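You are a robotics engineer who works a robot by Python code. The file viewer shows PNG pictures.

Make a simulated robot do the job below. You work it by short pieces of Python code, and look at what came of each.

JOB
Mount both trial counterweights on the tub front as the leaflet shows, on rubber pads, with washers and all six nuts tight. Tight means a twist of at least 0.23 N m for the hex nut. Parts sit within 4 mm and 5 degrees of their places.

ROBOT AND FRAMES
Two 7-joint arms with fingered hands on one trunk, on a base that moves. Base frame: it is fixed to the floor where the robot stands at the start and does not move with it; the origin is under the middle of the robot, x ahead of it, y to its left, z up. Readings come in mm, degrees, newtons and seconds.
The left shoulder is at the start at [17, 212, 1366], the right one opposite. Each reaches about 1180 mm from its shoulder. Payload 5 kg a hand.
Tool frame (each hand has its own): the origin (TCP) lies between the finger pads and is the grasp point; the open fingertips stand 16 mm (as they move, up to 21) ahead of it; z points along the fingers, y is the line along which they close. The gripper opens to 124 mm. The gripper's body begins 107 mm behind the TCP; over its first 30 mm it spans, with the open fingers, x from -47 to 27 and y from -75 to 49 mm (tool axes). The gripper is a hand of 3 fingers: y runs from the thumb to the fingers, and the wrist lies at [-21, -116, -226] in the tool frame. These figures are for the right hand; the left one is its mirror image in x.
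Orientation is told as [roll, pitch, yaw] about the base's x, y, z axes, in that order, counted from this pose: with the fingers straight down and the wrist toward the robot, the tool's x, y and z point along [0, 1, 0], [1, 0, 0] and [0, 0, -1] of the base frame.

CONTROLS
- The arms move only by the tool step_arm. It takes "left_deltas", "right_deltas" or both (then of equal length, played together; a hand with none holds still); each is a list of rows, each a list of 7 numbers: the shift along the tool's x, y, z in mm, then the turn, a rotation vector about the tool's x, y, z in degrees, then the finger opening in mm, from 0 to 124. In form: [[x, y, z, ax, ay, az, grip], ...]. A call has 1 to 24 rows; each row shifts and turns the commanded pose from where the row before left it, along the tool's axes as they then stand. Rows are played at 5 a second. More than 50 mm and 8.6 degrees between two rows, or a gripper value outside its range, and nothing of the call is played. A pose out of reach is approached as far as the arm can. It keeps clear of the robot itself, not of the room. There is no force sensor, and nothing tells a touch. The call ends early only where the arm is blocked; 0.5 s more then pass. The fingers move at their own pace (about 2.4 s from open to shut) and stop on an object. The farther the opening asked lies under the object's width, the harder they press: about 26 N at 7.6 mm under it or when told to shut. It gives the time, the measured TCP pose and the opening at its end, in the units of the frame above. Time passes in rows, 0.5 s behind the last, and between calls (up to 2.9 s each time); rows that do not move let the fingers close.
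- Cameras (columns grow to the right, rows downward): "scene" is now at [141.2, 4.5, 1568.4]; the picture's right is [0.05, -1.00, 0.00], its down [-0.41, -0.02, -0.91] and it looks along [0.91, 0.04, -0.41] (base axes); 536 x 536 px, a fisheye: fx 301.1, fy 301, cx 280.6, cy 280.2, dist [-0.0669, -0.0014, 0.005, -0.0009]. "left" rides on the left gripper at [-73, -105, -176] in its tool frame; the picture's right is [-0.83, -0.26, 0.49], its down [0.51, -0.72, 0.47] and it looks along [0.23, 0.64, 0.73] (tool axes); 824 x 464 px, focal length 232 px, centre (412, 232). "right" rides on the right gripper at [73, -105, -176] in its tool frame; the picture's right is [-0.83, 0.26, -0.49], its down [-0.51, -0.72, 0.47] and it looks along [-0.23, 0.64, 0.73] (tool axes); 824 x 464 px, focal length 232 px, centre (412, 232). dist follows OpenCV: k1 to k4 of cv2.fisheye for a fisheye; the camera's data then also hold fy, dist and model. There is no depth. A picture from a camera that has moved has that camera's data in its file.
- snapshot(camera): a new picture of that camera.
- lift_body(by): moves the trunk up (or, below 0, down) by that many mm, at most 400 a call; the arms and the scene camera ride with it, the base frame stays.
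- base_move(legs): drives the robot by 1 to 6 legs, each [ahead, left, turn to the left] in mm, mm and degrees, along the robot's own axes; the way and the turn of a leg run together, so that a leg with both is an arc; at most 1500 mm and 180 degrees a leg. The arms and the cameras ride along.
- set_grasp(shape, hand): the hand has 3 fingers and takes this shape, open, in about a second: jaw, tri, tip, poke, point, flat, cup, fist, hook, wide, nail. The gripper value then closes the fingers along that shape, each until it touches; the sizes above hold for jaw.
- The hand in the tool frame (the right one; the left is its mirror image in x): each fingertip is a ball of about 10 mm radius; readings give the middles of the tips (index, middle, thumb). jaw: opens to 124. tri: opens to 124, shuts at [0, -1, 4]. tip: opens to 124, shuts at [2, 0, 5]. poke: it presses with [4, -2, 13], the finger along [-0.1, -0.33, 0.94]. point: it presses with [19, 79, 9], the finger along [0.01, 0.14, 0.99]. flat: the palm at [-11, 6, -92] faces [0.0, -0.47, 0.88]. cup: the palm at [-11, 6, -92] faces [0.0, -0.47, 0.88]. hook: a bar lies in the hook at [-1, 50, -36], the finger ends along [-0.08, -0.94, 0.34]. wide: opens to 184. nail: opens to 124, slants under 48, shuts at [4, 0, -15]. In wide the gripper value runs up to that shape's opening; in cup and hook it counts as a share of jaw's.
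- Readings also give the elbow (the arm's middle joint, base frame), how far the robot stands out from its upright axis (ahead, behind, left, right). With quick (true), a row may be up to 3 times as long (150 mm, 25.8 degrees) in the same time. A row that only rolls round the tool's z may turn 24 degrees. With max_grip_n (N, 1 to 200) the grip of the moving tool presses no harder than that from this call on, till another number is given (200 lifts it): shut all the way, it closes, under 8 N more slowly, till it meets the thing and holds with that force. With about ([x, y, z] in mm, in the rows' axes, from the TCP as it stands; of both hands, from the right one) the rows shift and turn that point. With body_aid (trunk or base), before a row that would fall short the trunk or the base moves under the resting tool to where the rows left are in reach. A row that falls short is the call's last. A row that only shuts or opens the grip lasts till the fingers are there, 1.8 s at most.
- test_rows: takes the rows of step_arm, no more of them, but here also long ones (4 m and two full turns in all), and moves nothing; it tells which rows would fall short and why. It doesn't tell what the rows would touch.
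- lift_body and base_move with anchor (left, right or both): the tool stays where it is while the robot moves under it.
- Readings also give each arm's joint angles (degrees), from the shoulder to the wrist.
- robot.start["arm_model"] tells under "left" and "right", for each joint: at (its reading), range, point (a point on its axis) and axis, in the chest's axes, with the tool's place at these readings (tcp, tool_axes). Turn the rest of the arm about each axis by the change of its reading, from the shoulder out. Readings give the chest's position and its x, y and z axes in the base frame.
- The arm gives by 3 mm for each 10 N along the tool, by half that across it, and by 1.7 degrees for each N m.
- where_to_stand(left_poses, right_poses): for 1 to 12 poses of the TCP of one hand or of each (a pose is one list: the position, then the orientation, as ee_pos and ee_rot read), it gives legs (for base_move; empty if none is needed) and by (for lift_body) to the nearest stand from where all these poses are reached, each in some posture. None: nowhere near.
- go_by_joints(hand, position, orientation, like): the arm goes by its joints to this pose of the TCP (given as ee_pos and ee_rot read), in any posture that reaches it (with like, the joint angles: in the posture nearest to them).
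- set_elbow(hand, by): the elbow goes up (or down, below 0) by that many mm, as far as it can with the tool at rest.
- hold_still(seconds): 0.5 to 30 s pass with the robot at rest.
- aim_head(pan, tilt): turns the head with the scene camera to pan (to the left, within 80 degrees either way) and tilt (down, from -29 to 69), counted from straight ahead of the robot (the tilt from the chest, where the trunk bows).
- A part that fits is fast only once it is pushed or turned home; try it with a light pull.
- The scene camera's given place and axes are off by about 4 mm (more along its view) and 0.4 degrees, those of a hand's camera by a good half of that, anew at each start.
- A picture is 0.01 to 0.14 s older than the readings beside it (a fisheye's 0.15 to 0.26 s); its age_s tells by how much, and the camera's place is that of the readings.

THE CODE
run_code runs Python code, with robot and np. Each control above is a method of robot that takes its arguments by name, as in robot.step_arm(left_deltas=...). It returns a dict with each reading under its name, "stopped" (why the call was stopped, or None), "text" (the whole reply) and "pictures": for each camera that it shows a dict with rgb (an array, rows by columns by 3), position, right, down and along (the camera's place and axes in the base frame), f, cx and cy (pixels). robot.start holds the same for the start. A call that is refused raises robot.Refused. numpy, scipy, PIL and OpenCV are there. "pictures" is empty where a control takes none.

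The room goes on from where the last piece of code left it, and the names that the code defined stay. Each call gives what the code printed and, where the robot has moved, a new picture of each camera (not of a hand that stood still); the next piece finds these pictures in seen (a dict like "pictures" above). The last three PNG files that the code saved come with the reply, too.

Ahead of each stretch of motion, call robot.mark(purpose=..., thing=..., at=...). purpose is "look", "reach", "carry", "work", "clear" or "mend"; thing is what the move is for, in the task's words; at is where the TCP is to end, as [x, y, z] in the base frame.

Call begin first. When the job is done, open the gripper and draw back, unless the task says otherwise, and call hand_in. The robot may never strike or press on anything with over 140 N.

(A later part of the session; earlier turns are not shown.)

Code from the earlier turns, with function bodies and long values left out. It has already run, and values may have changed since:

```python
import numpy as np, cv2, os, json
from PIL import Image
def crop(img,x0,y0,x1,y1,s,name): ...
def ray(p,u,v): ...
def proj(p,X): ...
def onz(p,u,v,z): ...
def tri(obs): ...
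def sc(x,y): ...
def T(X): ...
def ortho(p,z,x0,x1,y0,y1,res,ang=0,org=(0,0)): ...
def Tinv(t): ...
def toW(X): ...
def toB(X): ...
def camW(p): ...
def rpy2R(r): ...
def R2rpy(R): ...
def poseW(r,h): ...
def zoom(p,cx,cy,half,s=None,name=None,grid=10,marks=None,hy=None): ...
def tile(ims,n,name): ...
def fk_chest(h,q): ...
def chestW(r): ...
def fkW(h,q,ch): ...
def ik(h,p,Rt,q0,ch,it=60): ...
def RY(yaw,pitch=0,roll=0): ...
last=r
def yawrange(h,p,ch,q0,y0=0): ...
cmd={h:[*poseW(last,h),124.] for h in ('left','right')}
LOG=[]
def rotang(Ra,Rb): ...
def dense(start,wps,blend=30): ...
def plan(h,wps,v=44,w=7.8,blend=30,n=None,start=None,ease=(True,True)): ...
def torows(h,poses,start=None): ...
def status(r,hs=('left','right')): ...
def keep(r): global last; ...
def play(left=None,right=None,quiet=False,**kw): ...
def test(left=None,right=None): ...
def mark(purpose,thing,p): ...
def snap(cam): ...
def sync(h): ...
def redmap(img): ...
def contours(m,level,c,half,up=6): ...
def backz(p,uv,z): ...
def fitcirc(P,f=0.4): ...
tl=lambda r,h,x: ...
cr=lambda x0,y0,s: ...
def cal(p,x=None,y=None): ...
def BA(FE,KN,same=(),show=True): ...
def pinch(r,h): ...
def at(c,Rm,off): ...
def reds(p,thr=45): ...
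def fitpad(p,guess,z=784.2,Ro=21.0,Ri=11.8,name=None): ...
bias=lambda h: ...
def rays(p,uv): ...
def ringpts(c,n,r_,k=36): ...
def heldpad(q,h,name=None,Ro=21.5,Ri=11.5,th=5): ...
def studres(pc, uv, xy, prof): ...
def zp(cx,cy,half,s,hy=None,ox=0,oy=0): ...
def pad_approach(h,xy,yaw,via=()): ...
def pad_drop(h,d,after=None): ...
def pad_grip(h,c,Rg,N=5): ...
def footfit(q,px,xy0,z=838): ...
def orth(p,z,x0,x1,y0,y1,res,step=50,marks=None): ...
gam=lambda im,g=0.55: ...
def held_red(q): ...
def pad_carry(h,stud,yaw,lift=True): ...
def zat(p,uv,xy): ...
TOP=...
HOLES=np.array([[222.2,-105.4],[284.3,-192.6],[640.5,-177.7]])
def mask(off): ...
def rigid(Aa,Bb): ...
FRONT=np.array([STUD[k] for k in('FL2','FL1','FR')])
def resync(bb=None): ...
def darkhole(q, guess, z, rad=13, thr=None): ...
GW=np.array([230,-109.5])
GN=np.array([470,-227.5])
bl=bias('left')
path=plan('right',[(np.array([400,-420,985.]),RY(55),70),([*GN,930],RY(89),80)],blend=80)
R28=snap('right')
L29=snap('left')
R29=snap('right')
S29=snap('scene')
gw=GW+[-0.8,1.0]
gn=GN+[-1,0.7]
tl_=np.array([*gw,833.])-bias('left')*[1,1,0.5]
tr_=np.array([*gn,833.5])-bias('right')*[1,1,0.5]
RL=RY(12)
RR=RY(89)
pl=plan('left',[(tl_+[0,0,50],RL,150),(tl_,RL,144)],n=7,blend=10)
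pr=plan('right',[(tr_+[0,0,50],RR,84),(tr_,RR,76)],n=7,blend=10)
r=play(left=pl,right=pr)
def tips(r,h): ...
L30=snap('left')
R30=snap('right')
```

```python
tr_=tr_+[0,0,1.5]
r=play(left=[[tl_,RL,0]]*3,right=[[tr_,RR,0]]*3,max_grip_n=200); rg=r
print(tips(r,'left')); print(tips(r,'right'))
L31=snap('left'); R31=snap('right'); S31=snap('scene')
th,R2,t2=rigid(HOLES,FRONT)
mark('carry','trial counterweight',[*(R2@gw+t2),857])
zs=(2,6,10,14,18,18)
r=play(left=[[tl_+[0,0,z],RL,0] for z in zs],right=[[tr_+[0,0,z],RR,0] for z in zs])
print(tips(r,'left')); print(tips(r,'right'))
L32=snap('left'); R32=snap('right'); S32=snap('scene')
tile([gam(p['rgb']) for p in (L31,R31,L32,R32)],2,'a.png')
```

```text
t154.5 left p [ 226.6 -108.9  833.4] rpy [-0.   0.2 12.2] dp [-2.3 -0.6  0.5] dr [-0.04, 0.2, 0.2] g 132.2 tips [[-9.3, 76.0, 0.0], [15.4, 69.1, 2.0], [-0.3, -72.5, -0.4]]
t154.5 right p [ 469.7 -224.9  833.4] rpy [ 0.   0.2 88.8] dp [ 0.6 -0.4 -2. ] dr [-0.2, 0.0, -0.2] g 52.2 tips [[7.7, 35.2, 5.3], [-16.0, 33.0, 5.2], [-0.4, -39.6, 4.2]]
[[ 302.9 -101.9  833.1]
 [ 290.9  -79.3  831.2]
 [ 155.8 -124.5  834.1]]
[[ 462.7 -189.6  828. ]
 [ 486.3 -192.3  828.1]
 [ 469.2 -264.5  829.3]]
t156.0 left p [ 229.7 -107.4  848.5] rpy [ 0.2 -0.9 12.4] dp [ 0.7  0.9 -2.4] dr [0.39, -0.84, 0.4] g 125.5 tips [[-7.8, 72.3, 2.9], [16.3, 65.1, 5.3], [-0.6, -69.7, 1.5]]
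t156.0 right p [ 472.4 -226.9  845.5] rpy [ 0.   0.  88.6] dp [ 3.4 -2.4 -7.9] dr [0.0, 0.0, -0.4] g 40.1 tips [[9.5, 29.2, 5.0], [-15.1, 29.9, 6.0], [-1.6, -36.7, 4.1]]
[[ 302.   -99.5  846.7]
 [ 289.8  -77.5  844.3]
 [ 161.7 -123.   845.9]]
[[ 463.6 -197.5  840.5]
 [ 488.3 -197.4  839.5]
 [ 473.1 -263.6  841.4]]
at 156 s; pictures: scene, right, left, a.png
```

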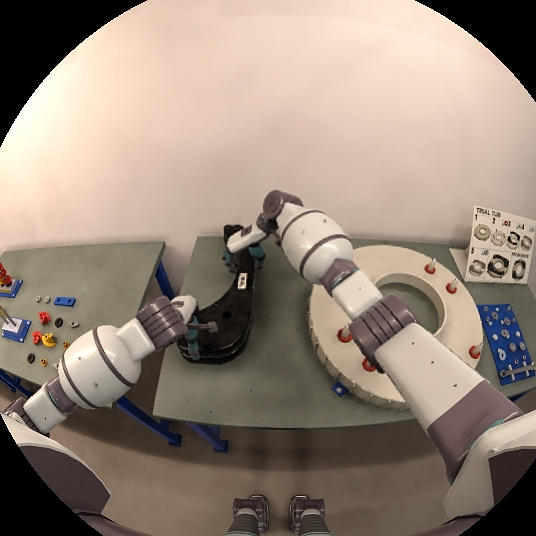

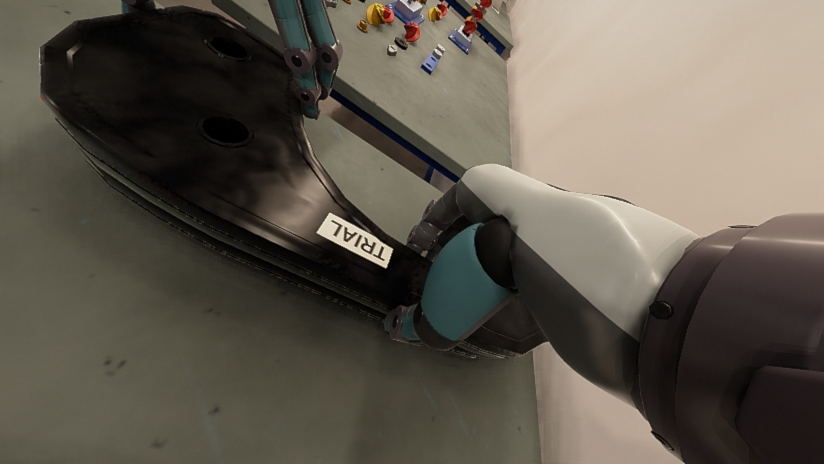

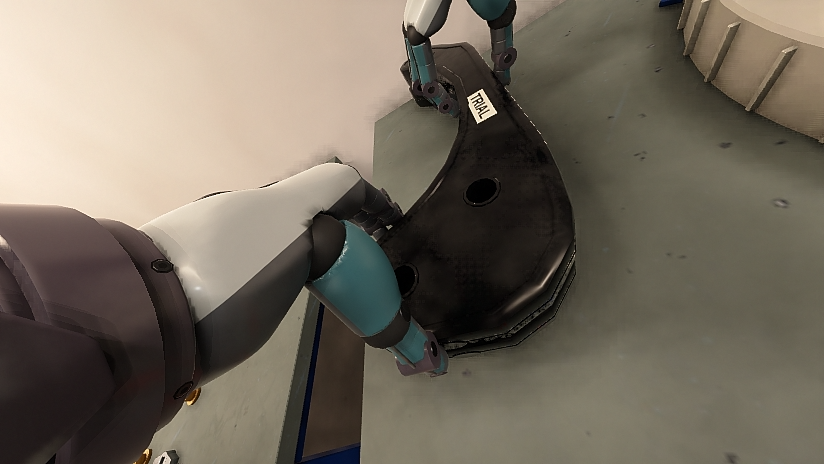

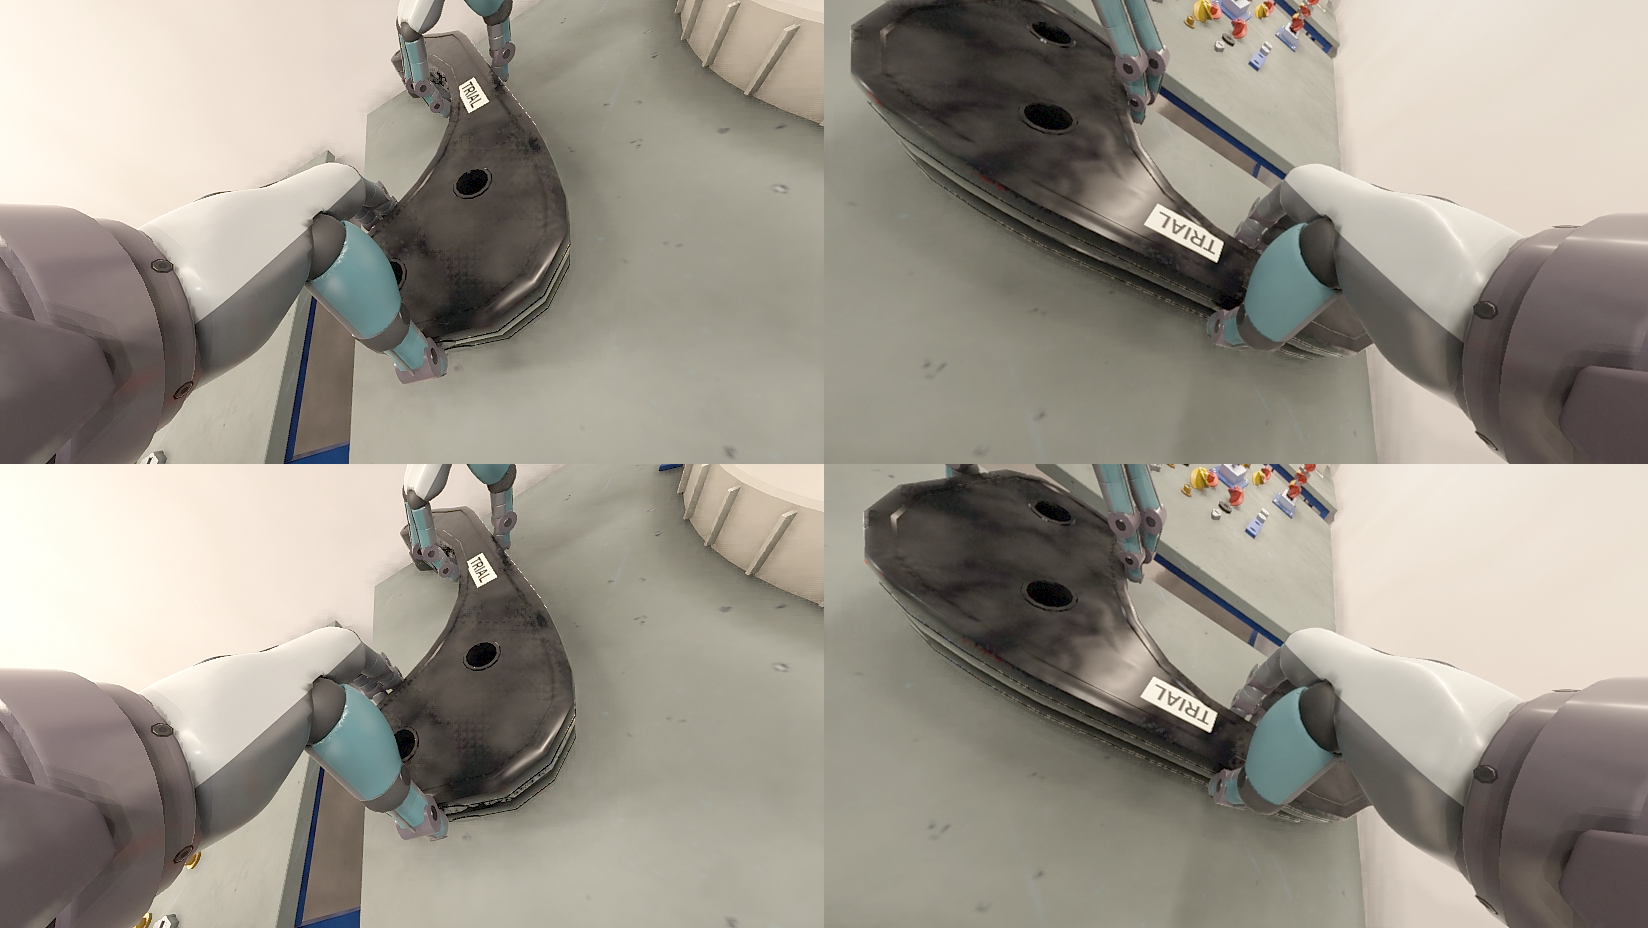

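```python
def blob(q,c,half,dark=True,frac=0.5):
    g=q['rgb'].astype(float).sum(-1); g=-np.log(g+20) if dark else g
    x0,y0=int(c[0]-half),int(c[1]-half); sub=g[max(0,y0):y0+2*half,max(0,x0):x0+2*half]
    inner=np.median(g[int(c[1])-1:int(c[1])+2,int(c[0])-1:int(c[0])+2]) if dark else np.percentile(sub,92); outer=np.median(sub) if not dark else np.percentile(sub,35)
    cs=contours(g,outer+(inner-outer)*frac,c,half)
    cs=[k for k in cs if cv2.pointPolygonTest(k.astype(np.float32),(float(c[0]),float(c[1])),False)>0]
    return cs[0] if cs else None
def label_corners(q,c,half=48):
    g=q['rgb'].astype(float).min(-1); cs=contours(g,110,c,half)
    cs=sorted(cs,key=lambda k:np.linalg.norm(k.mean(0)-c)+(1e3 if len(k)<200 else 0)); k=cv2.convexHull(cs[0].astype(np.float32))[:,0]
    for e in np.arange(1,12,0.5):
        a4=cv2.approxPolyDP(k[:,None],e,True)[:,0]
        if len(a4)==4: break
    P=cs[0]; L=[]
    for i in range(4):
        a_,b_=a4[i],a4[(i+1)%4]; u=(b_-a_)/np.linalg.norm(b_-a_); t=(P-a_)@u; dd=(P-a_)@[-u[1],u[0]]
        s=(t>1.5)&(t<np.linalg.norm(b_-a_)-1.5)&(abs(dd)<1.5); m_=P[s].mean(0); v=np.linalg.svd(P[s]-m_)[2][1]; L.append((v,v@m_))
    return np.array([np.linalg.solve([L[i-1][0],L[i][0]],[L[i-1][1],L[i][1]]) for i in range(4)])
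def label_stereo(qa,ca,qb,cb):
    A4,B4=label_corners(qa,ca),label_corners(qb,cb); best=None
    for s in range(4):
        res=[tri([(cal(qa),*A4[i]),(cal(qb),*B4[(i+s)%4])]) for i in range(4)]; e=sum(np.abs(x[1]).sum() for x in res)
        if best is None or e<best[0]: best=(e,np.array([x[0] for x in res]))
    return best
def holec(q,c,half=34):
    k=blob(q,c,half); e=cv2.fitEllipse(k.astype(np.float32)); return np.array(e[0]),e[1]
print(label_stereo(L31,(471,95),R31,(360,232))); print(label_stereo(L32,(481,105),R32,(355,240)))
for a_,b_ in (((L31,(471,182)),(R31,(224,117))),((L32,(482,191)),(R32,(226,130)))):
    ha,hb=holec(*a_),holec(*b_); print(ha,hb,tri([(cal(a_[0]),*ha[0]),(cal(b_[0]),*hb[0])]))
```

```text
(np.float64(4.9), array([[ 439.4, -230.7,  856.1],
       [ 377.6, -232.2,  856.9],
       [ 377. , -209.2,  857.1],
       [ 438.6, -210.5,  856.6]]))
(np.float64(14.799999999999999), array([[ 441.4, -233.4,  858.6],
       [ 380.5, -234.5,  858.6],
       [ 380.1, -211.7,  858.7],
       [ 440.9, -212.9,  858.7]]))
(array([471.6, 181.9]), (22.350610733032227, 33.42716979980469)) (array([224. , 116.1]), (24.396846771240234, 49.9482307434082)) (array([ 280.9, -191.2,  858.8]), [array([-0.2, -0. ]), array([-0.2,  0.1])])
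(array([480.9, 190.4]), (21.886568069458008, 31.843414306640625)) (array([225. , 129.5]), (24.1505126953125, 47.21018600463867)) (array([ 284.7, -192.9,  859.6]), [array([-1.7, -0.3]), array([-2. ,  0.9])])
at 156 s; pictures: none, as the robot has not moved
```

```python
tl2,tr2=cmd['left'][0].copy(),cmd['right'][0].copy()
zs=(4,12,21,30,36,36)
r=play(left=[[tl2+[0,0,z],RL,0] for z in zs],right=[[tr2+[0,0,z*1.05],RR,0] for z in zs])
print(tips(r,'left')); print(tips(r,'right'))
L33=snap('left'); R33=snap('right')
print(label_corners(R32,(355,240)).mean(0),label_corners(R33,(355,240)).mean(0),holec(L32,(482,191))[0],holec(L33,(482,191))[0],holec(R32,(226,130))[0],holec(R33,(226,130))[0])
print(label_stereo(L33,(481,105),R33,(355,240)))
ha,hb=holec(L33,(482,191)),holec(R33,(226,130)); print(tri([(cal(L33),*ha[0]),(cal(R33),*hb[0])]))
```

```text
t158.4 left p [ 227.7 -110.2  888. ] rpy [ 0.1  0.1 12. ] dp [-1.3 -1.9  1.1] dr [0.08, 0.12, -0.0] g 41.2 tips [[-7.8, 37.7, 4.9], [15.6, 29.1, 3.6], [0.4, -24.6, 3.1]]
t158.4 right p [ 469.7 -224.4  889.2] rpy [ 0.2  0.  88.8] dp [ 0.6  0.1 -2. ] dr [0.0, 0.2, -0.2] g 0.0 tips [[8.7, 7.2, 4.7], [-14.7, 3.5, 4.2], [0.1, -5.2, 2.0]]
[[ 266.1 -110.   883. ]
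 [ 252.9  -88.9  884.4]
 [ 203.5 -114.9  884.9]]
[[ 461.1 -217.   884.5]
 [ 484.5 -221.2  884.9]
 [ 469.5 -229.6  887.2]]
Traceback (most recent call last):
  File "code49", line 7, in <module>
    print(label_corners(R32,(355,240)).mean(0),label_corners(R33,(355,240)).mean(0),holec(L32,(482,191))[0],holec(L33,(482,191))[0],holec(R32,(226,130))[0],holec(R33,(226,130))[0])
                                                                                                            ~~~~~^^^^^^^^^^^^^^^
  File "code48", line 27, in holec
    k=blob(q,c,half); e=cv2.fitEllipse(k.astype(np.float32)); return np.array(e[0]),e[1]
                                       ^^^^^^^^
AttributeError: 'NoneType' object has no attribute 'astype'
at 160 s; pictures: scene, right, left
```

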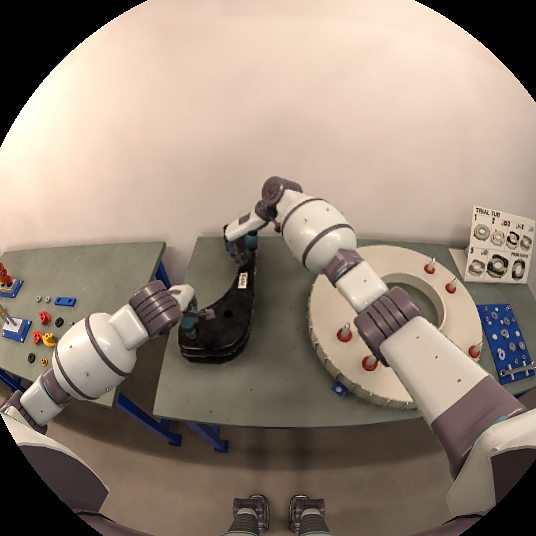

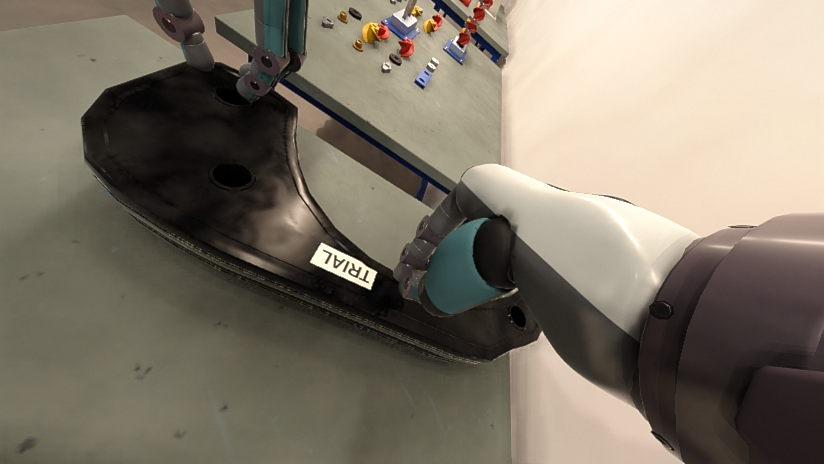

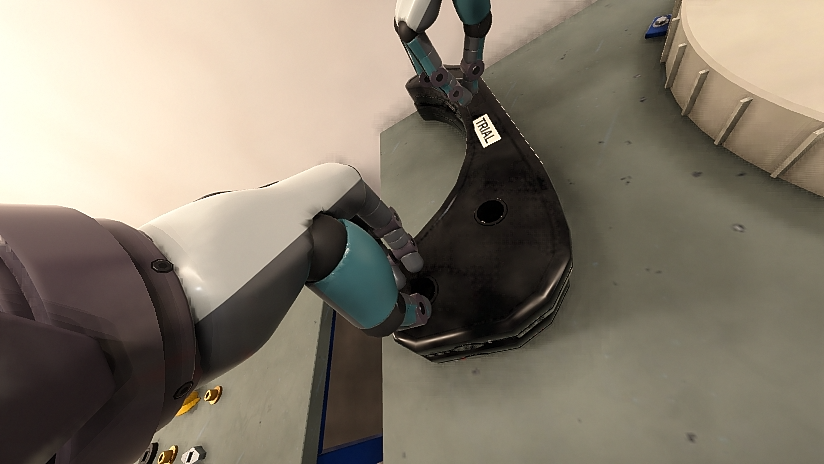

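```python
L33=snap('left'); R33=snap('right'); S33=snap('scene')
Image.fromarray(np.hstack([gam(orth(p,859,150,700,-300,-40,0.6,step=25,marks=np.vstack([TOP,HOLES]))) for p in (L33,R33,S33)])).save('a.png')
for n_,q in (('L',L33),('R',R33),('S',S33)): print(n_,[darkhole(q,h_,859) for h_ in HOLES])
print(label_stereo(L33,(486,130),R33,(343,266)))
Image.fromarray(gam(zoom(R28,115,95,115,6,grid=20,hy=95),0.45)).save('b.png')
Image.fromarray(gam(zoom(R31,110,120,100,6,grid=20,hy=100),0.45)).save('c.png')
for l_ in LOG[-7:]: print(l_['t'],l_['chest position'],l_['left_grip_width'],l_['right_grip_width'],l_['left_joint angles'],l_['right_joint angles'])
```

```text
L [(array([ 224.2, -110.4]), np.float64(0.3999850327665838)), (array([ 286.3, -195.6]), np.float64(1.037587315417278)), (array([ 635.5, -176.7]), np.float64(0.23211967543887937))]
R [(array([ 223.9, -107.2]), np.float64(0.3186762878419841)), (array([ 287.3, -194.3]), np.float64(0.7096606231921867)), (array([ 642.8, -177.2]), np.float64(0.8824622071144106))]
S [(array([ 220.7, -108.4]), np.float64(0.24021326072082094)), (array([ 290.6, -195.8]), np.float64(0.4614721810876244)), (array([ 648.2, -189.9]), np.float64(0.005136047633882344))]
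(np.float64(4.800000000000001), array([[ 444.4, -233.6,  856.4],
       [ 383.1, -235.7,  856.9],
       [ 382.3, -212.7,  857.2],
       [ 443.6, -213. ,  856.5]]))
145.7 [537.8, -576.9, 1369.4] 117.8 78.5 [30.3, 49.8, -38.4, 129.2, 19.4, -88.0, 62.9] [62.9, 2.7, -37.4, 58.0, 62.1, -81.2, -57.2]
146.6 [537.8, -576.6, 1369.4] 117.8 116.1 [30.3, 49.8, -38.4, 129.2, 19.4, -88.0, 62.9] [62.9, 2.8, -37.4, 58.1, 62.1, -81.2, -57.2]
147.9 [537.8, -576.7, 1369.4] 176.4 117.3 [30.3, 49.8, -38.4, 129.2, 19.4, -88.0, 62.9] [62.9, 2.8, -37.4, 58.1, 62.1, -81.2, -57.2]
153.4 [537.8, -576.5, 1369.1] 147.3 80.0 [24.9, 48.1, -41.7, 121.2, 12.2, -77.5, 63.7] [60.5, 0.2, -37.9, 48.0, 61.3, -74.1, -65.3]
154.5 [537.4, -577.0, 1369.1] 132.2 52.2 [24.8, 48.2, -41.6, 121.4, 12.4, -77.6, 63.8] [60.5, 0.2, -37.9, 48.2, 61.3, -74.1, -65.2]
156.0 [538.9, -573.9, 1368.8] 125.5 40.1 [24.9, 48.7, -40.9, 123.1, 11.9, -78.8, 64.0] [60.6, 0.8, -37.6, 50.1, 61.2, -75.1, -64.0]
158.4 [537.5, -575.9, 1370.9] 41.2 0.0 [27.3, 49.0, -39.3, 125.8, 16.3, -83.2, 62.4] [62.0, 1.9, -38.6, 54.2, 62.3, -77.9, -59.9]
at 163 s; pictures: a.png, b.png, c.png
```

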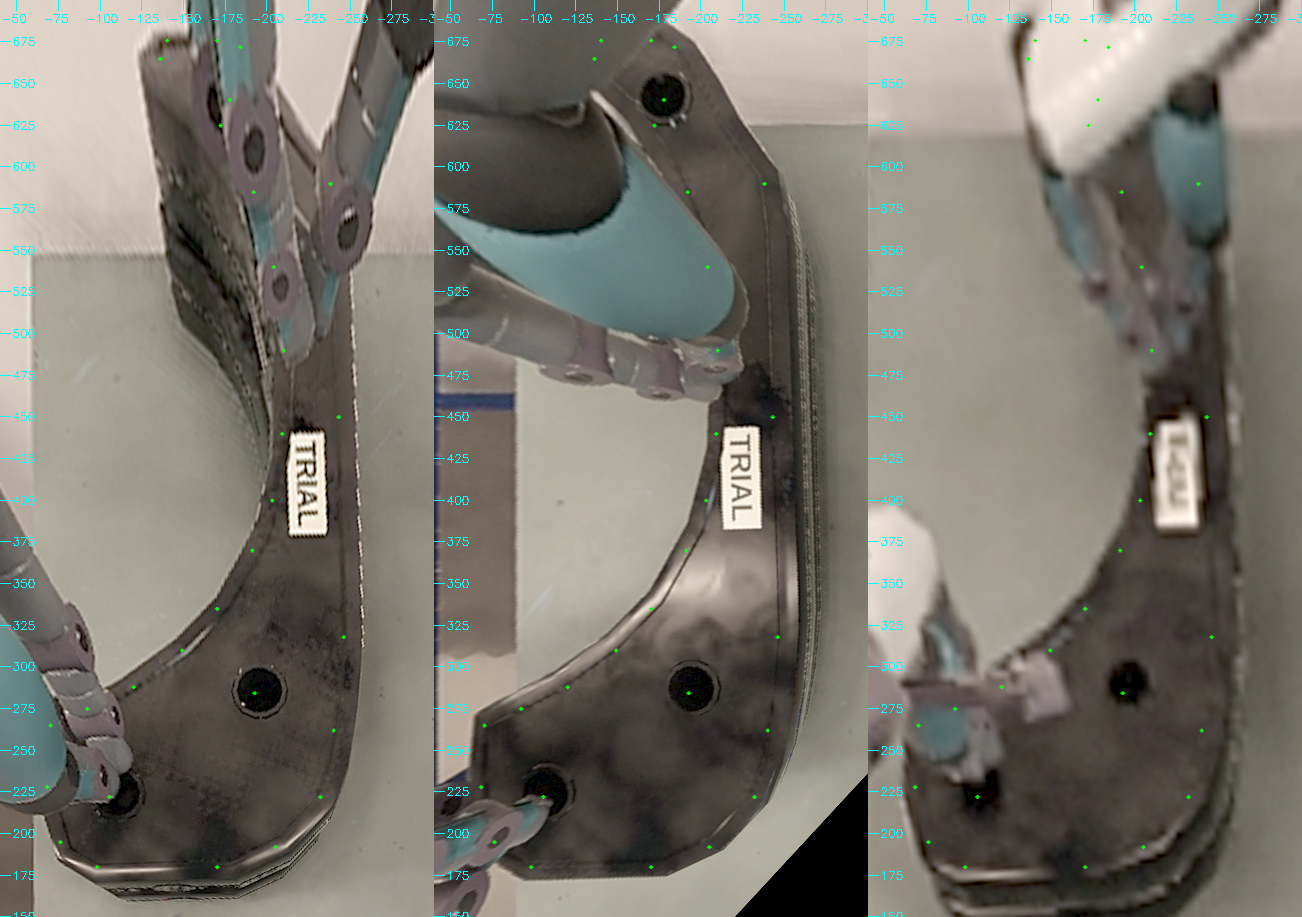

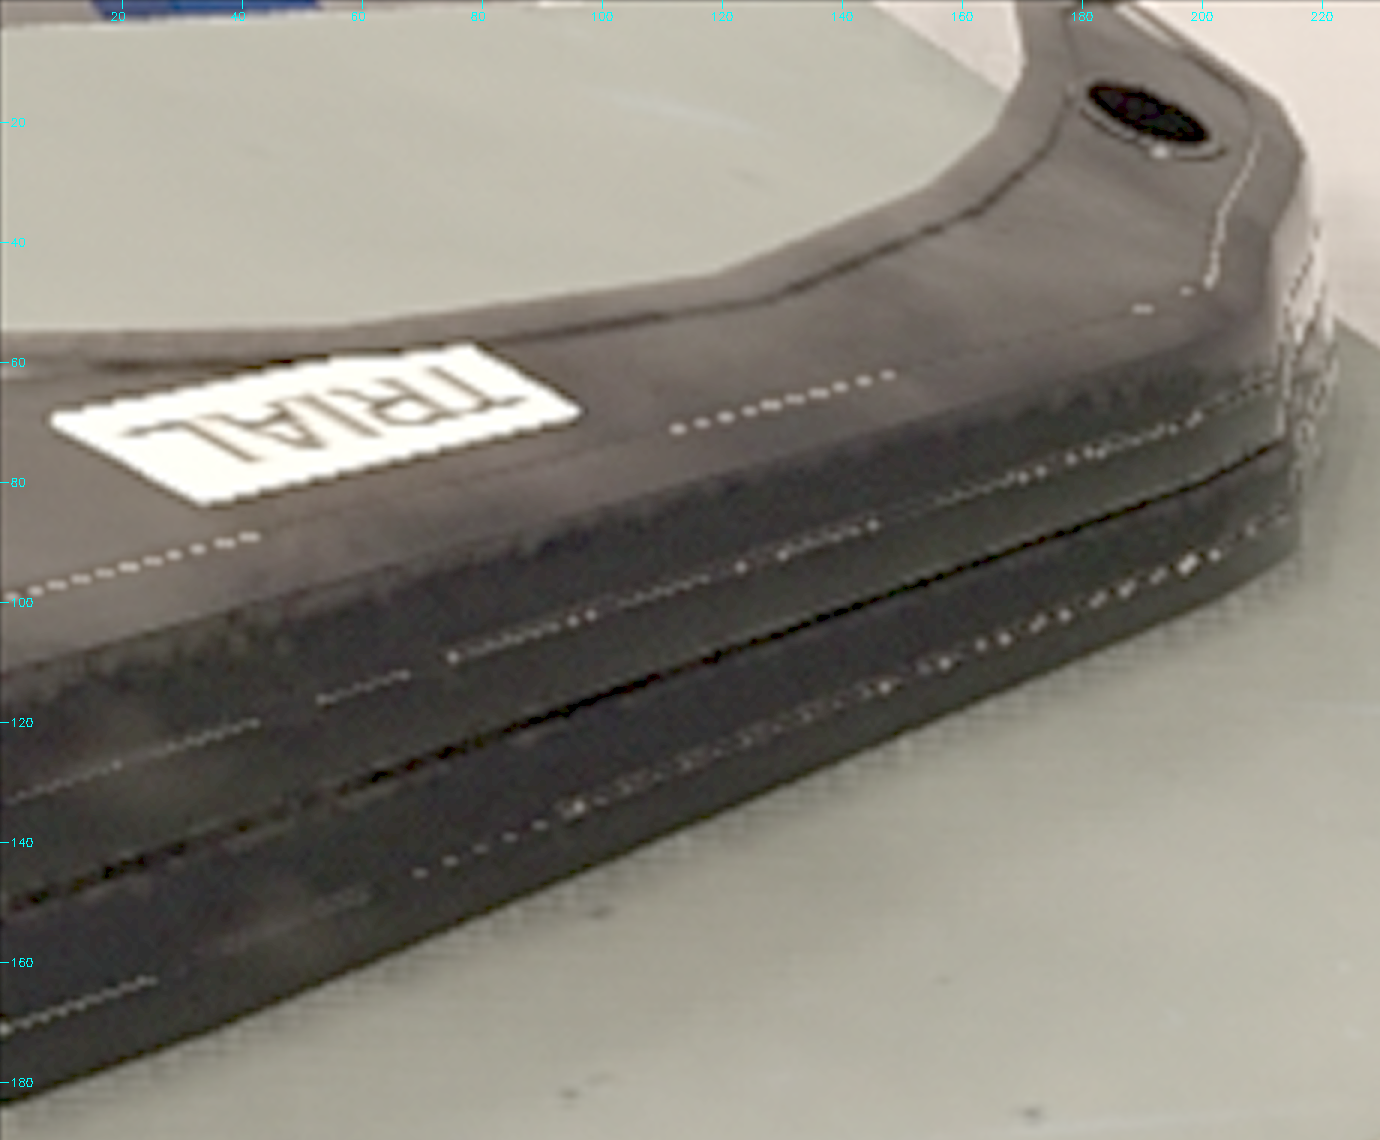

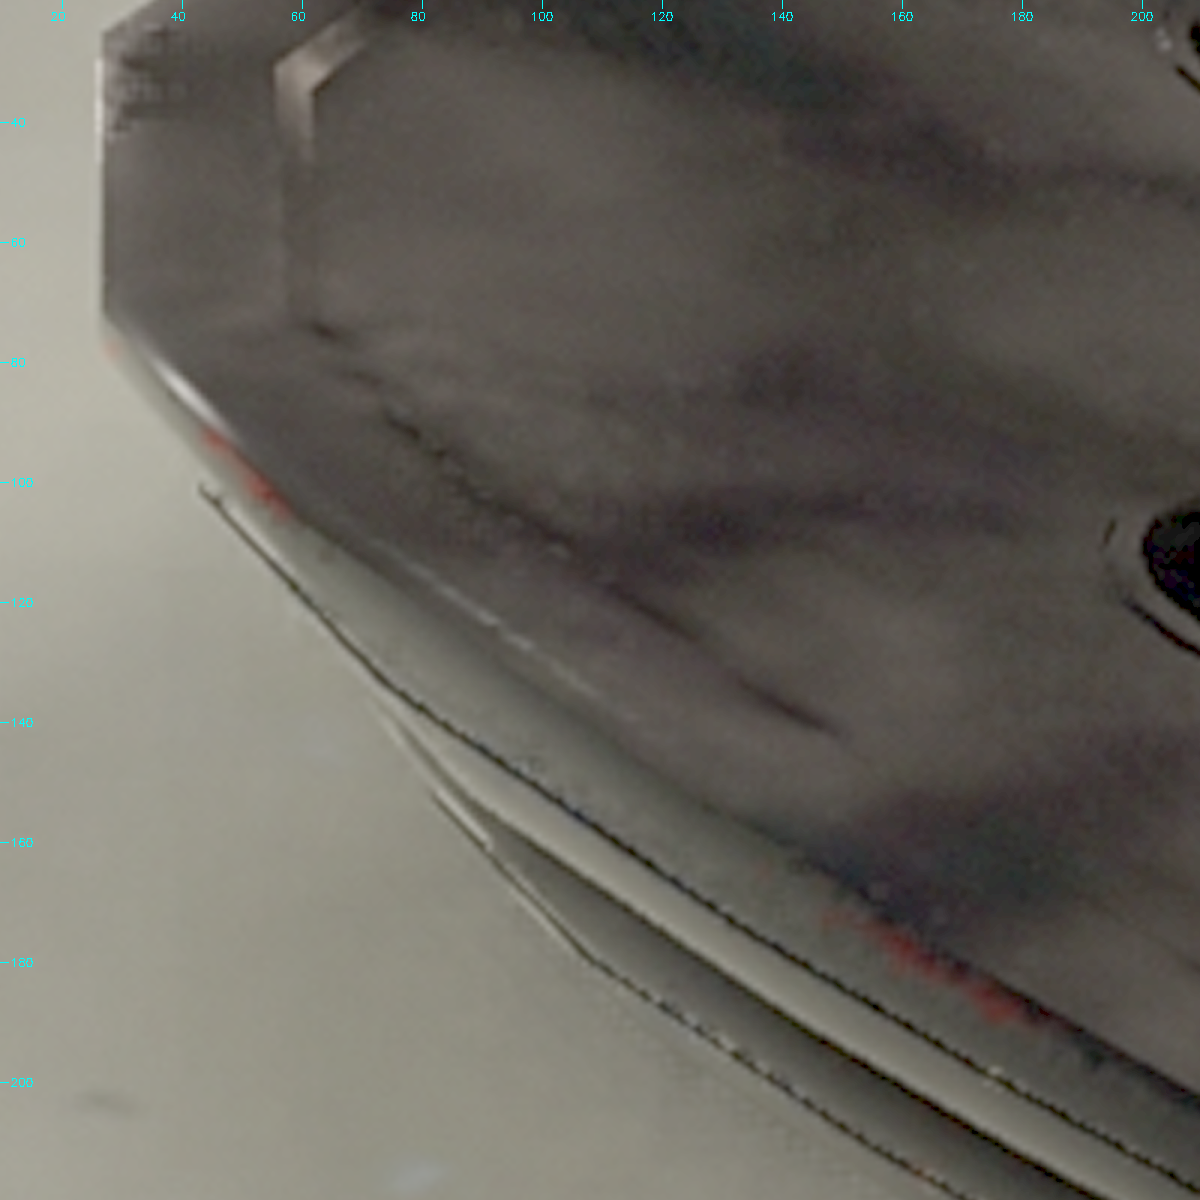

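```python
H1=np.array([[225.2,-108.3],[287.0,-195.0],[642.8,-178.0]])
th1,R21,t21=rigid(HOLES,H1); print(th1,HOLES@R21.T+t21-H1)
gw=R21@GW+t21; gn=R21@GN+t21; print(gw,gn)
mark('mend','trial counterweight',[*gw,831])
tl_=np.array([*gw,831.])-np.array([-0.6,-0.8,0.3]); tr_=np.array([*gn,833.5])-np.array([0.7,-0.2,-1.8])
RL=RY(12.4); RR=RY(89.4)
pl0,pr0=cmd['left'][0].copy(),cmd['right'][0].copy()
n=12
pl=[[pl0+(np.r_[tl_[:2],pl0[2]]-pl0)*min(1,(i+1)/6),RL,148] for i in range(n)]
pr=[[pr0+(np.r_[tr_[:2],pr0[2]]-pr0)*min(1,(i+1)/6),RR,78] for i in range(n)]
r=play(left=pl,right=pr)
assert r['left_grip_width']>142 and r['right_grip_width']>70
r=play(left=plan('left',[(tl_,RL,146)],n=6),right=plan('right',[(tr_,RR,76)],n=6))
for i in range(2):
    r=play(left=[[tl_,RL,0]]*7,right=[[tr_,RR,0]]*7,max_grip_n=200)
print(tips(r,'left')); print(tips(r,'right')); rg=r
L34=snap('left'); R34=snap('right')
```

```text
0.32345223290613956 [[-0.6  0.1]
 [ 0.2 -0. ]
 [ 0.5 -0.1]]
[ 232.4 -112.2] [ 473.1 -228.9]
t167.3 left p [ 231.7 -112.8  887.1] rpy [ 0.1  0.2 12.6] dp [-1.3 -1.4  0.2] dr [0.05, 0.22, 0.2] g 147.7 tips [[-8.8, 83.3, -3.2], [15.8, 83.5, -2.8], [0.3, -84.2, -4.0]]
t167.3 right p [ 472.1 -230.7  889.1] rpy [ 0.1  0.2 89.3] dp [-0.2 -2.1 -2.1] dr [-0.2, 0.1, -0.1] g 77.5 tips [[9.1, 49.0, 5.0], [-15.8, 49.7, 4.9], [0.3, -49.9, 3.8]]
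t169.0 left p [ 232.1 -112.4  829.6] rpy [ 0.3  0.  12.5] dp [-0.9 -1.  -1.1] dr [0.29, 0.06, 0.1] g 145.9 tips [[-8.8, 83.3, -3.2], [15.6, 83.3, -1.7], [-0.4, -82.6, -3.6]]
t169.0 right p [ 472.2 -230.1  833.1] rpy [ 0.1  0.2 89.3] dp [-0.2 -1.4 -2.2] dr [-0.2, 0.1, -0.1] g 77.2 tips [[9.1, 48.2, 4.6], [-15.7, 48.1, 5.2], [0.3, -49.9, 3.8]]
t172.3 left p [ 227.3 -112.6  832.6] rpy [-0.2  0.  12.3] dp [-5.7 -1.2  1.9] dr [-0.2, -0.04, -0.1] g 118.5 tips [[-7.9, 80.5, -1.7], [15.7, 68.1, 5.1], [0.4, -72.5, 1.0]]
t172.3 right p [ 472.4 -229.9  833.1] rpy [-0.   0.1 89.2] dp [ 0.1 -1.3 -2.2] dr [-0.1, 0.0, -0.2] g 44.8 tips [[7.8, 32.2, 5.2], [-15.6, 32.1, 5.3], [0.3, -35.3, 3.4]]
t173.8 left p [ 227.3 -112.6  832.7] rpy [-0.3 -0.1 12.4] dp [-5.7 -1.2  2. ] dr [-0.27, -0.16, -0.0] g 117.7 tips [[-7.8, 80.7, -2.5], [15.7, 68.1, 5.1], [-0.3, -72.9, 2.3]]
t173.8 right p [ 472.4 -229.9  833.1] rpy [-0.   0.1 89.2] dp [ 0.1 -1.3 -2.2] dr [-0.1, 0.0, -0.2] g 44.8 tips [[7.8, 32.2, 5.2], [-15.6, 32.1, 5.3], [0.3, -35.3, 3.4]]
[[ 307.7 -102.9  835.4]
 [ 290.4  -82.7  827.6]
 [ 156.1 -128.6  830.3]]
[[ 465.1 -197.6  827.8]
 [ 488.5 -198.1  827.7]
 [ 471.6 -265.2  829.8]]
at 174 s; pictures: scene, right, left
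```

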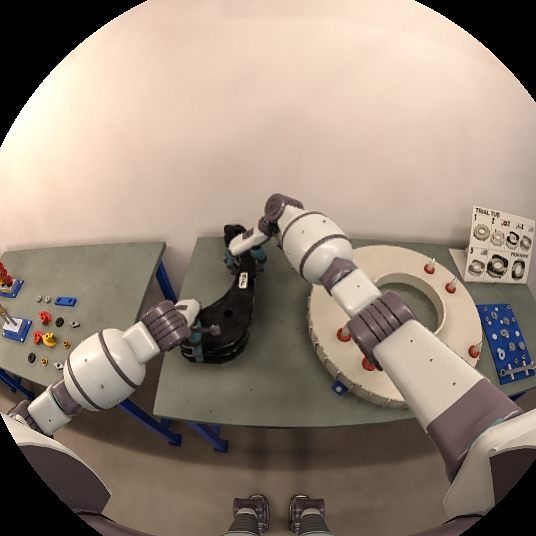

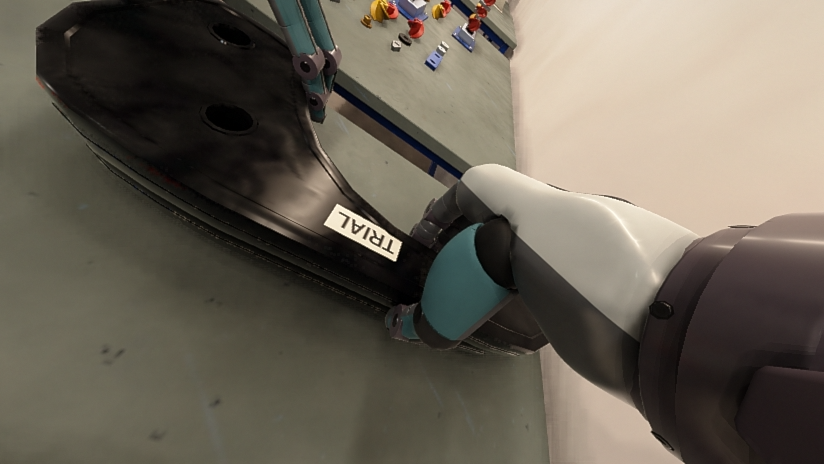

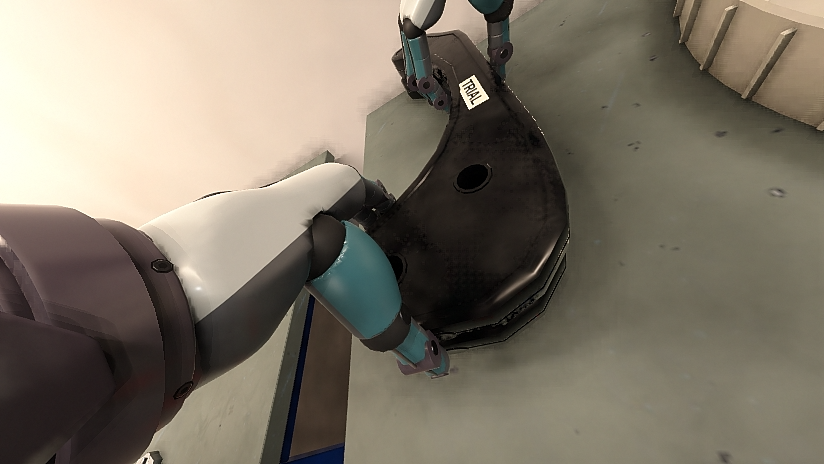

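```python
S34=snap('scene')
tile([gam(zoom(L34,415,345,50,6,marks=proj(cal(L34),tips(last,'left'))),0.5),gam(zoom(R34,310,80,50,6,marks=proj(cal(R34),tips(last,'left'))),0.5),gam(zoom(L34,460,75,60,5,marks=proj(cal(L34),tips(last,'right'))),0.5),gam(zoom(R33,225,60,100,3),0.5)],2,'a.png')
Image.fromarray(gam(zoom(L30,460,60,75,7,hy=65),0.6)).save('b.png')
Image.fromarray(gam(zoom(L29,465,70,90,6,hy=70),0.6)).save('c.png')
print([darkhole(L34,h_,859) for h_ in H1],[darkhole(R34,h_,859) for h_ in H1])
```

```text
[(array([ 226.2, -109.5]), np.float64(0.39377327008208873)), (array([ 288. , -195.2]), np.float64(1.0849176266994274)), (array([ 645.3, -190.2]), np.float64(0.10385258987587186))] [(array([ 223.7, -104. ]), np.float64(0.5973146748013062)), (array([ 287.2, -192.8]), np.float64(0.6311001538979293)), (array([ 633. , -169.5]), np.float64(0.012391116117182669))]
at 174 s; pictures: a.png, b.png, c.png
```

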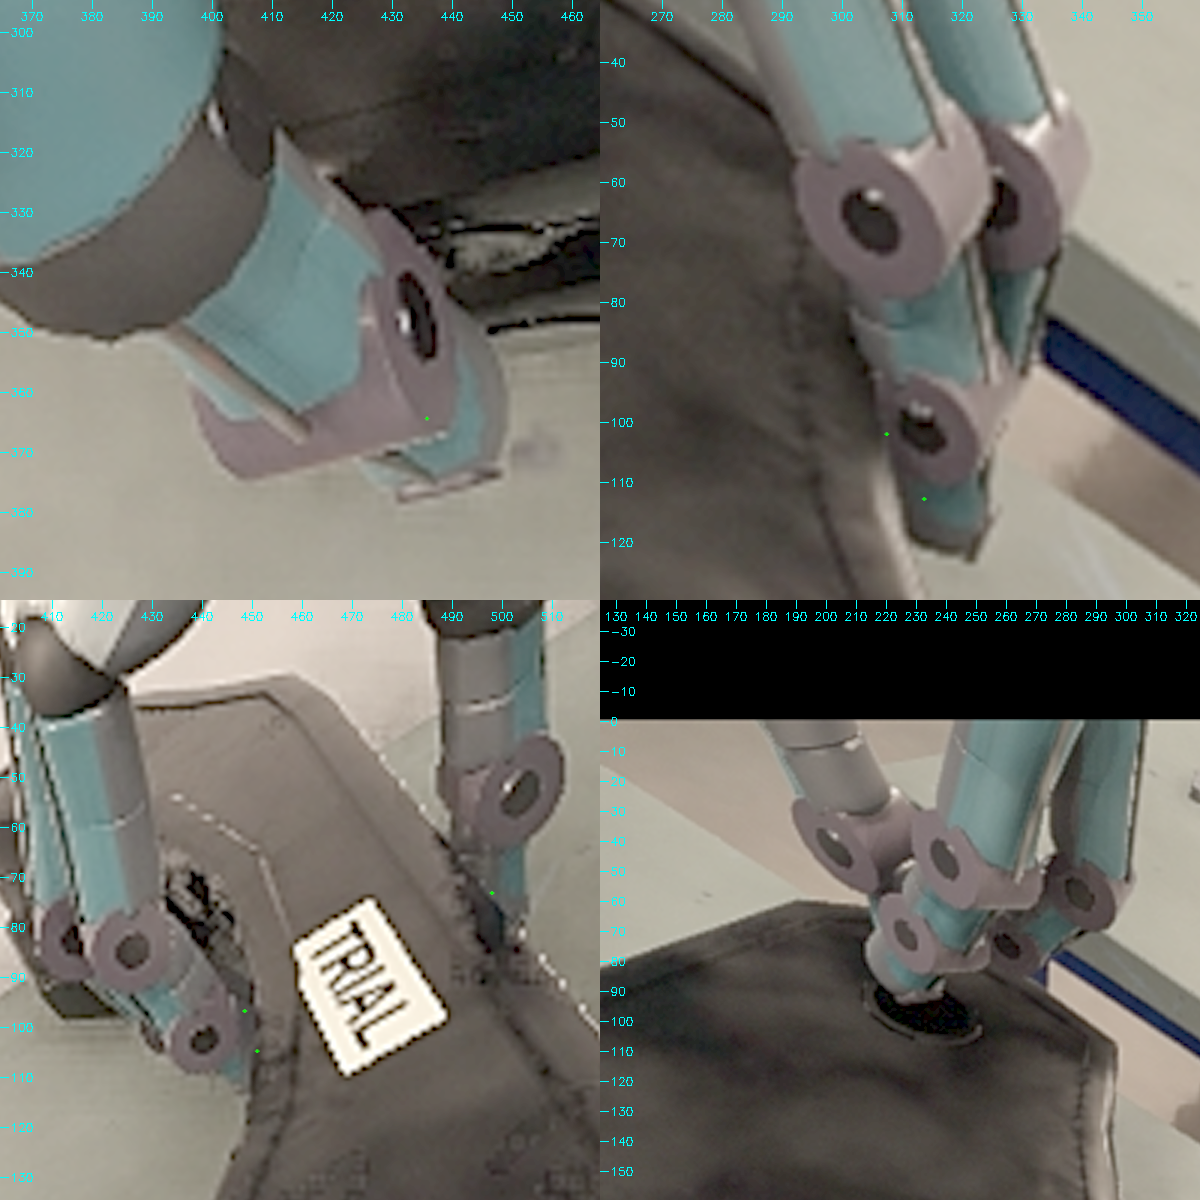

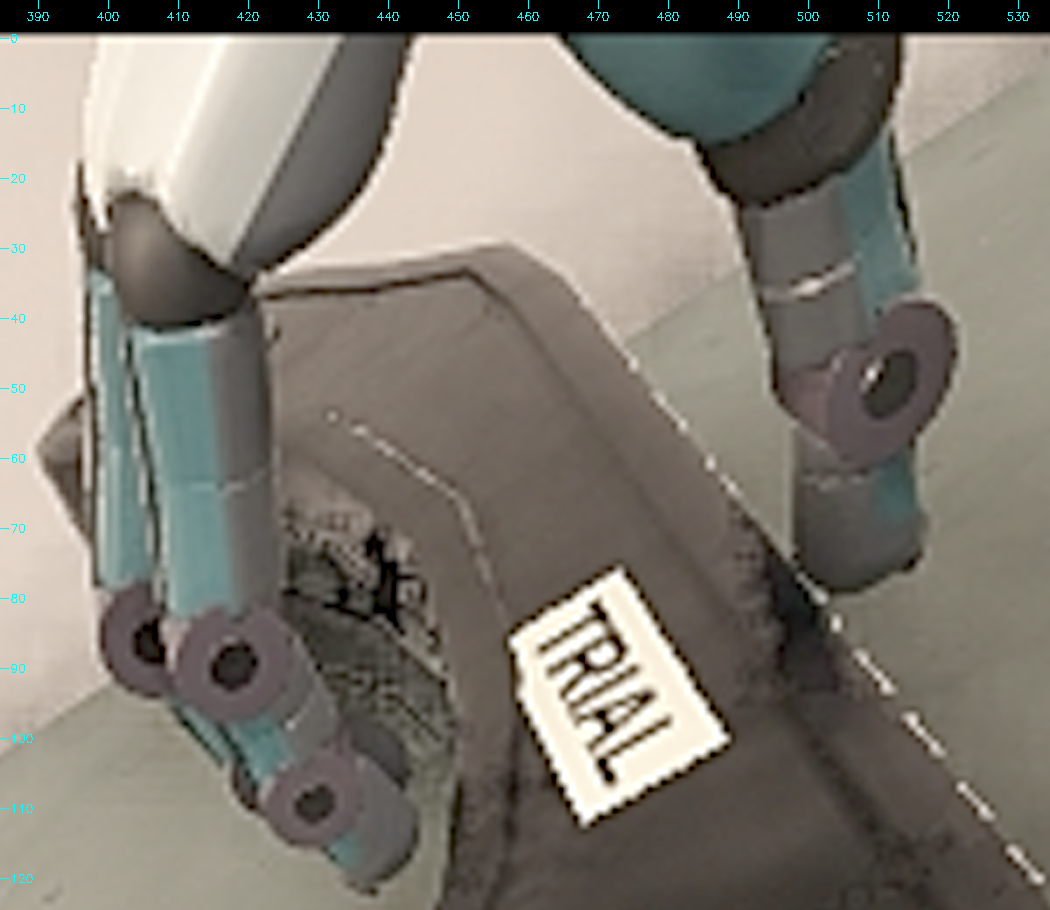

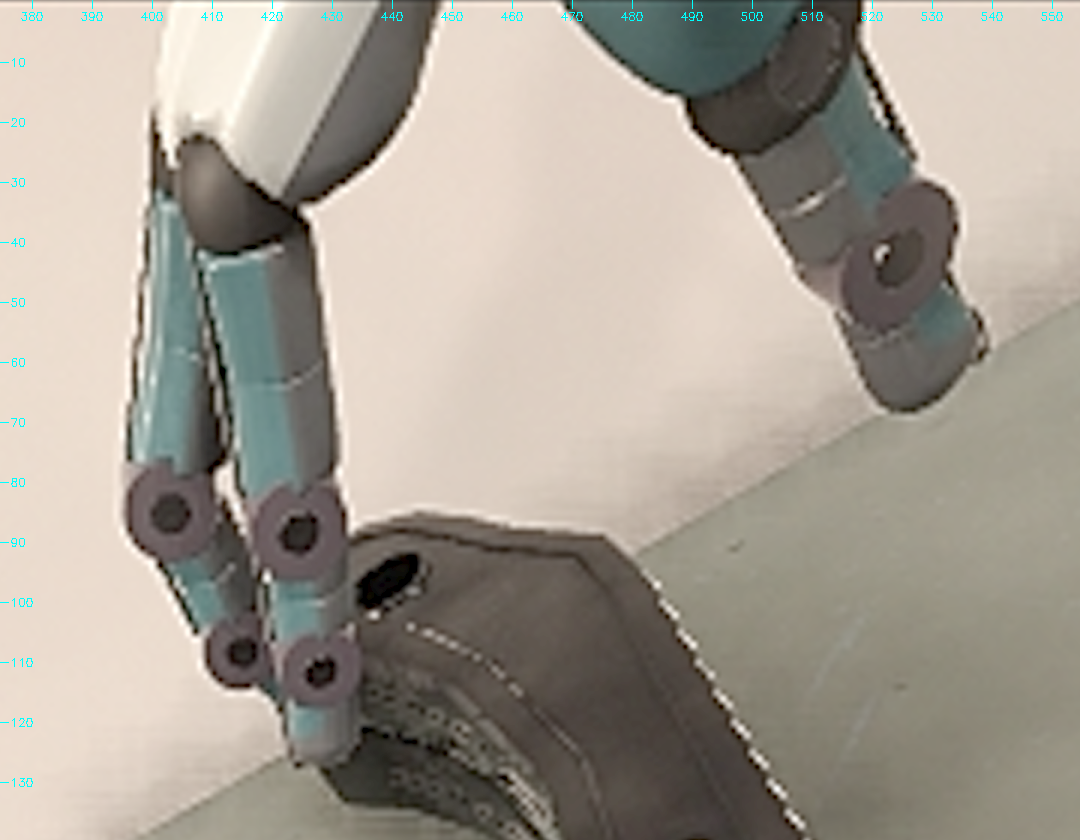

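```python
def intool(q,h,uv,xt):
    p,Rm=poseW(q['read'],h); pc=cal(q); d=Rm.T@ray(pc,*uv); o=Rm.T@(pc['position']-p); return o+d*(xt-o[0])/d[0]
z_=zp(465,70,90,6,hy=70)
print('jaw117 thumb',np.array([intool(L29,'right',z_(*v),0)[1:] for v in [(735,160),(800,270),(838,310),(865,380),(905,410)]]).tolist())
print('index',np.round([intool(L29,'right',z_(*v),9)[1:] for v in [(320,280),(338,450),(348,560),(355,650),(360,730)]],1).tolist())
print('middle',np.round([intool(L29,'right',z_(*v),-16)[1:] for v in [(215,500),(250,560),(262,620)]],1).tolist())
z_=zp(460,60,75,7,hy=65)
print('jaw80 thumb',np.round([intool(L30,'right',z_(*v),0)[1:] for v in [(745,200),(775,390),(793,440),(793,545),(840,592)]],1).tolist())
print('index',np.round([intool(L30,'right',z_(*v),9)[1:] for v in [(272,400),(277,600),(335,700),(380,760),(415,820)]],1).tolist())
z_=zp(460,75,60,5,oy=600)
print('jaw45 thumb',np.round([intool(L34,'right',z_(*v),0)[1:] for v in [(437,630),(442,760),(450,830)]],1).tolist())
```

```text
jaw117 thumb [[-45.12099418147291, -46.41994239640803], [-52.59818999361188, -22.51832115304569], [-58.09274753315904, -11.629656597884775], [-60.962143323159296, 4.217911199656726], [-67.61933644538385, 14.576757946467836]]
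index [[30.1, -72.7], [39.7, -44.9], [47.2, -24.3], [54.3, -5.5], [61.6, 12.8]]
middle [[70.5, -40.2], [69.8, -24.7], [73.9, -11.0]]
jaw80 thumb [[-42.0, -50.7], [-40.3, -22.7], [-41.3, -13.6], [-37.6, 3.1], [-43.5, 15.8]]
index [[34.4, -69.1], [47.4, -42.1], [45.8, -21.1], [43.1, -6.4], [41.9, 8.1]]
jaw45 thumb [[-36.1, -55.8], [-31.1, -31.5], [-29.3, -16.0]]
at 174 s; pictures: none, as the robot has not moved
```

```python
mark('mend','trial counterweight',[433,-228,833])
r=play(left=[[tl_,RL,158]]*4,right=[[tr_,RR,72]]*4,quiet=True); print(r['left_grip_width'],r['right_grip_width'])
tl_=np.array([224.8,-108.5,834.5])-np.array([-0.8,-1.0,-0.5]); tr_=np.array([433,-228.3,833.5])-np.array([0,-1.3,-2.0])
RL=RY(13.5,-5); RR=RY(86.5)
r=play(left=plan('left',[(tl_,RL,156)],n=5),right=plan('right',[(tr_,RR,72)],n=5))
bl0,br0=bias('left'),bias('right')
r=play(left=[[tl_,RL,0]]*13,right=[[tr_,RR,0]]*13,max_grip_n=200)
print(tips(r,'left')); print(tips(r,'right')); rg=r
L35=snap('left'); R35=snap('right')
print('push on closing',bias('left')-bl0,bias('right')-br0)
```

```text
160.1 70.0
t177.8 left p [ 224.6 -107.8  836.1] rpy [-0.2 -4.9 13.5] dp [-1.  -0.3  1.1] dr [-0.22, 0.05, -0.02] g 157.1 tips [[-8.1, 86.7, -5.3], [16.8, 88.6, -5.3], [-0.2, -89.2, -8.5]]
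t177.8 right p [ 435.  -229.1  834. ] rpy [-0.1  0.2 86.6] dp [ 2.  -2.1 -1.5] dr [-0.21, -0.09, 0.1] g 70.0 tips [[8.4, 45.7, 4.7], [-16.1, 46.4, 4.4], [-0.5, -47.6, 3.1]]
t182.0 left p [ 224.1 -107.9  835.8] rpy [-0.2 -5.4 13.3] dp [-1.5 -0.4  0.8] dr [-0.1, -0.44, -0.22] g 120.9 tips [[-8.2, 79.8, -1.9], [15.6, 69.2, 5.0], [0.1, -66.1, 3.1]]
t182.0 right p [ 436.  -229.7  834. ] rpy [-0.1  0.3 86.6] dp [ 3.  -2.7 -1.5] dr [-0.31, -0.08, 0.1] g 47.9 tips [[8.9, 33.1, 4.5], [-16.0, 32.8, 4.6], [-0.6, -37.7, 3.3]]
[[ 303.1  -97.6  845.2]
 [ 288.   -76.8  837.3]
 [ 160.3 -122.9  826.5]]
[[ 429.1 -196.1  829.3]
 [ 453.9 -197.9  829.3]
 [ 434.3 -267.3  830.9]]
push on closing [-0.5 -0.1 -0.3] [ 1.  -0.6  0. ]
at 182 s; pictures: scene, right, left
```

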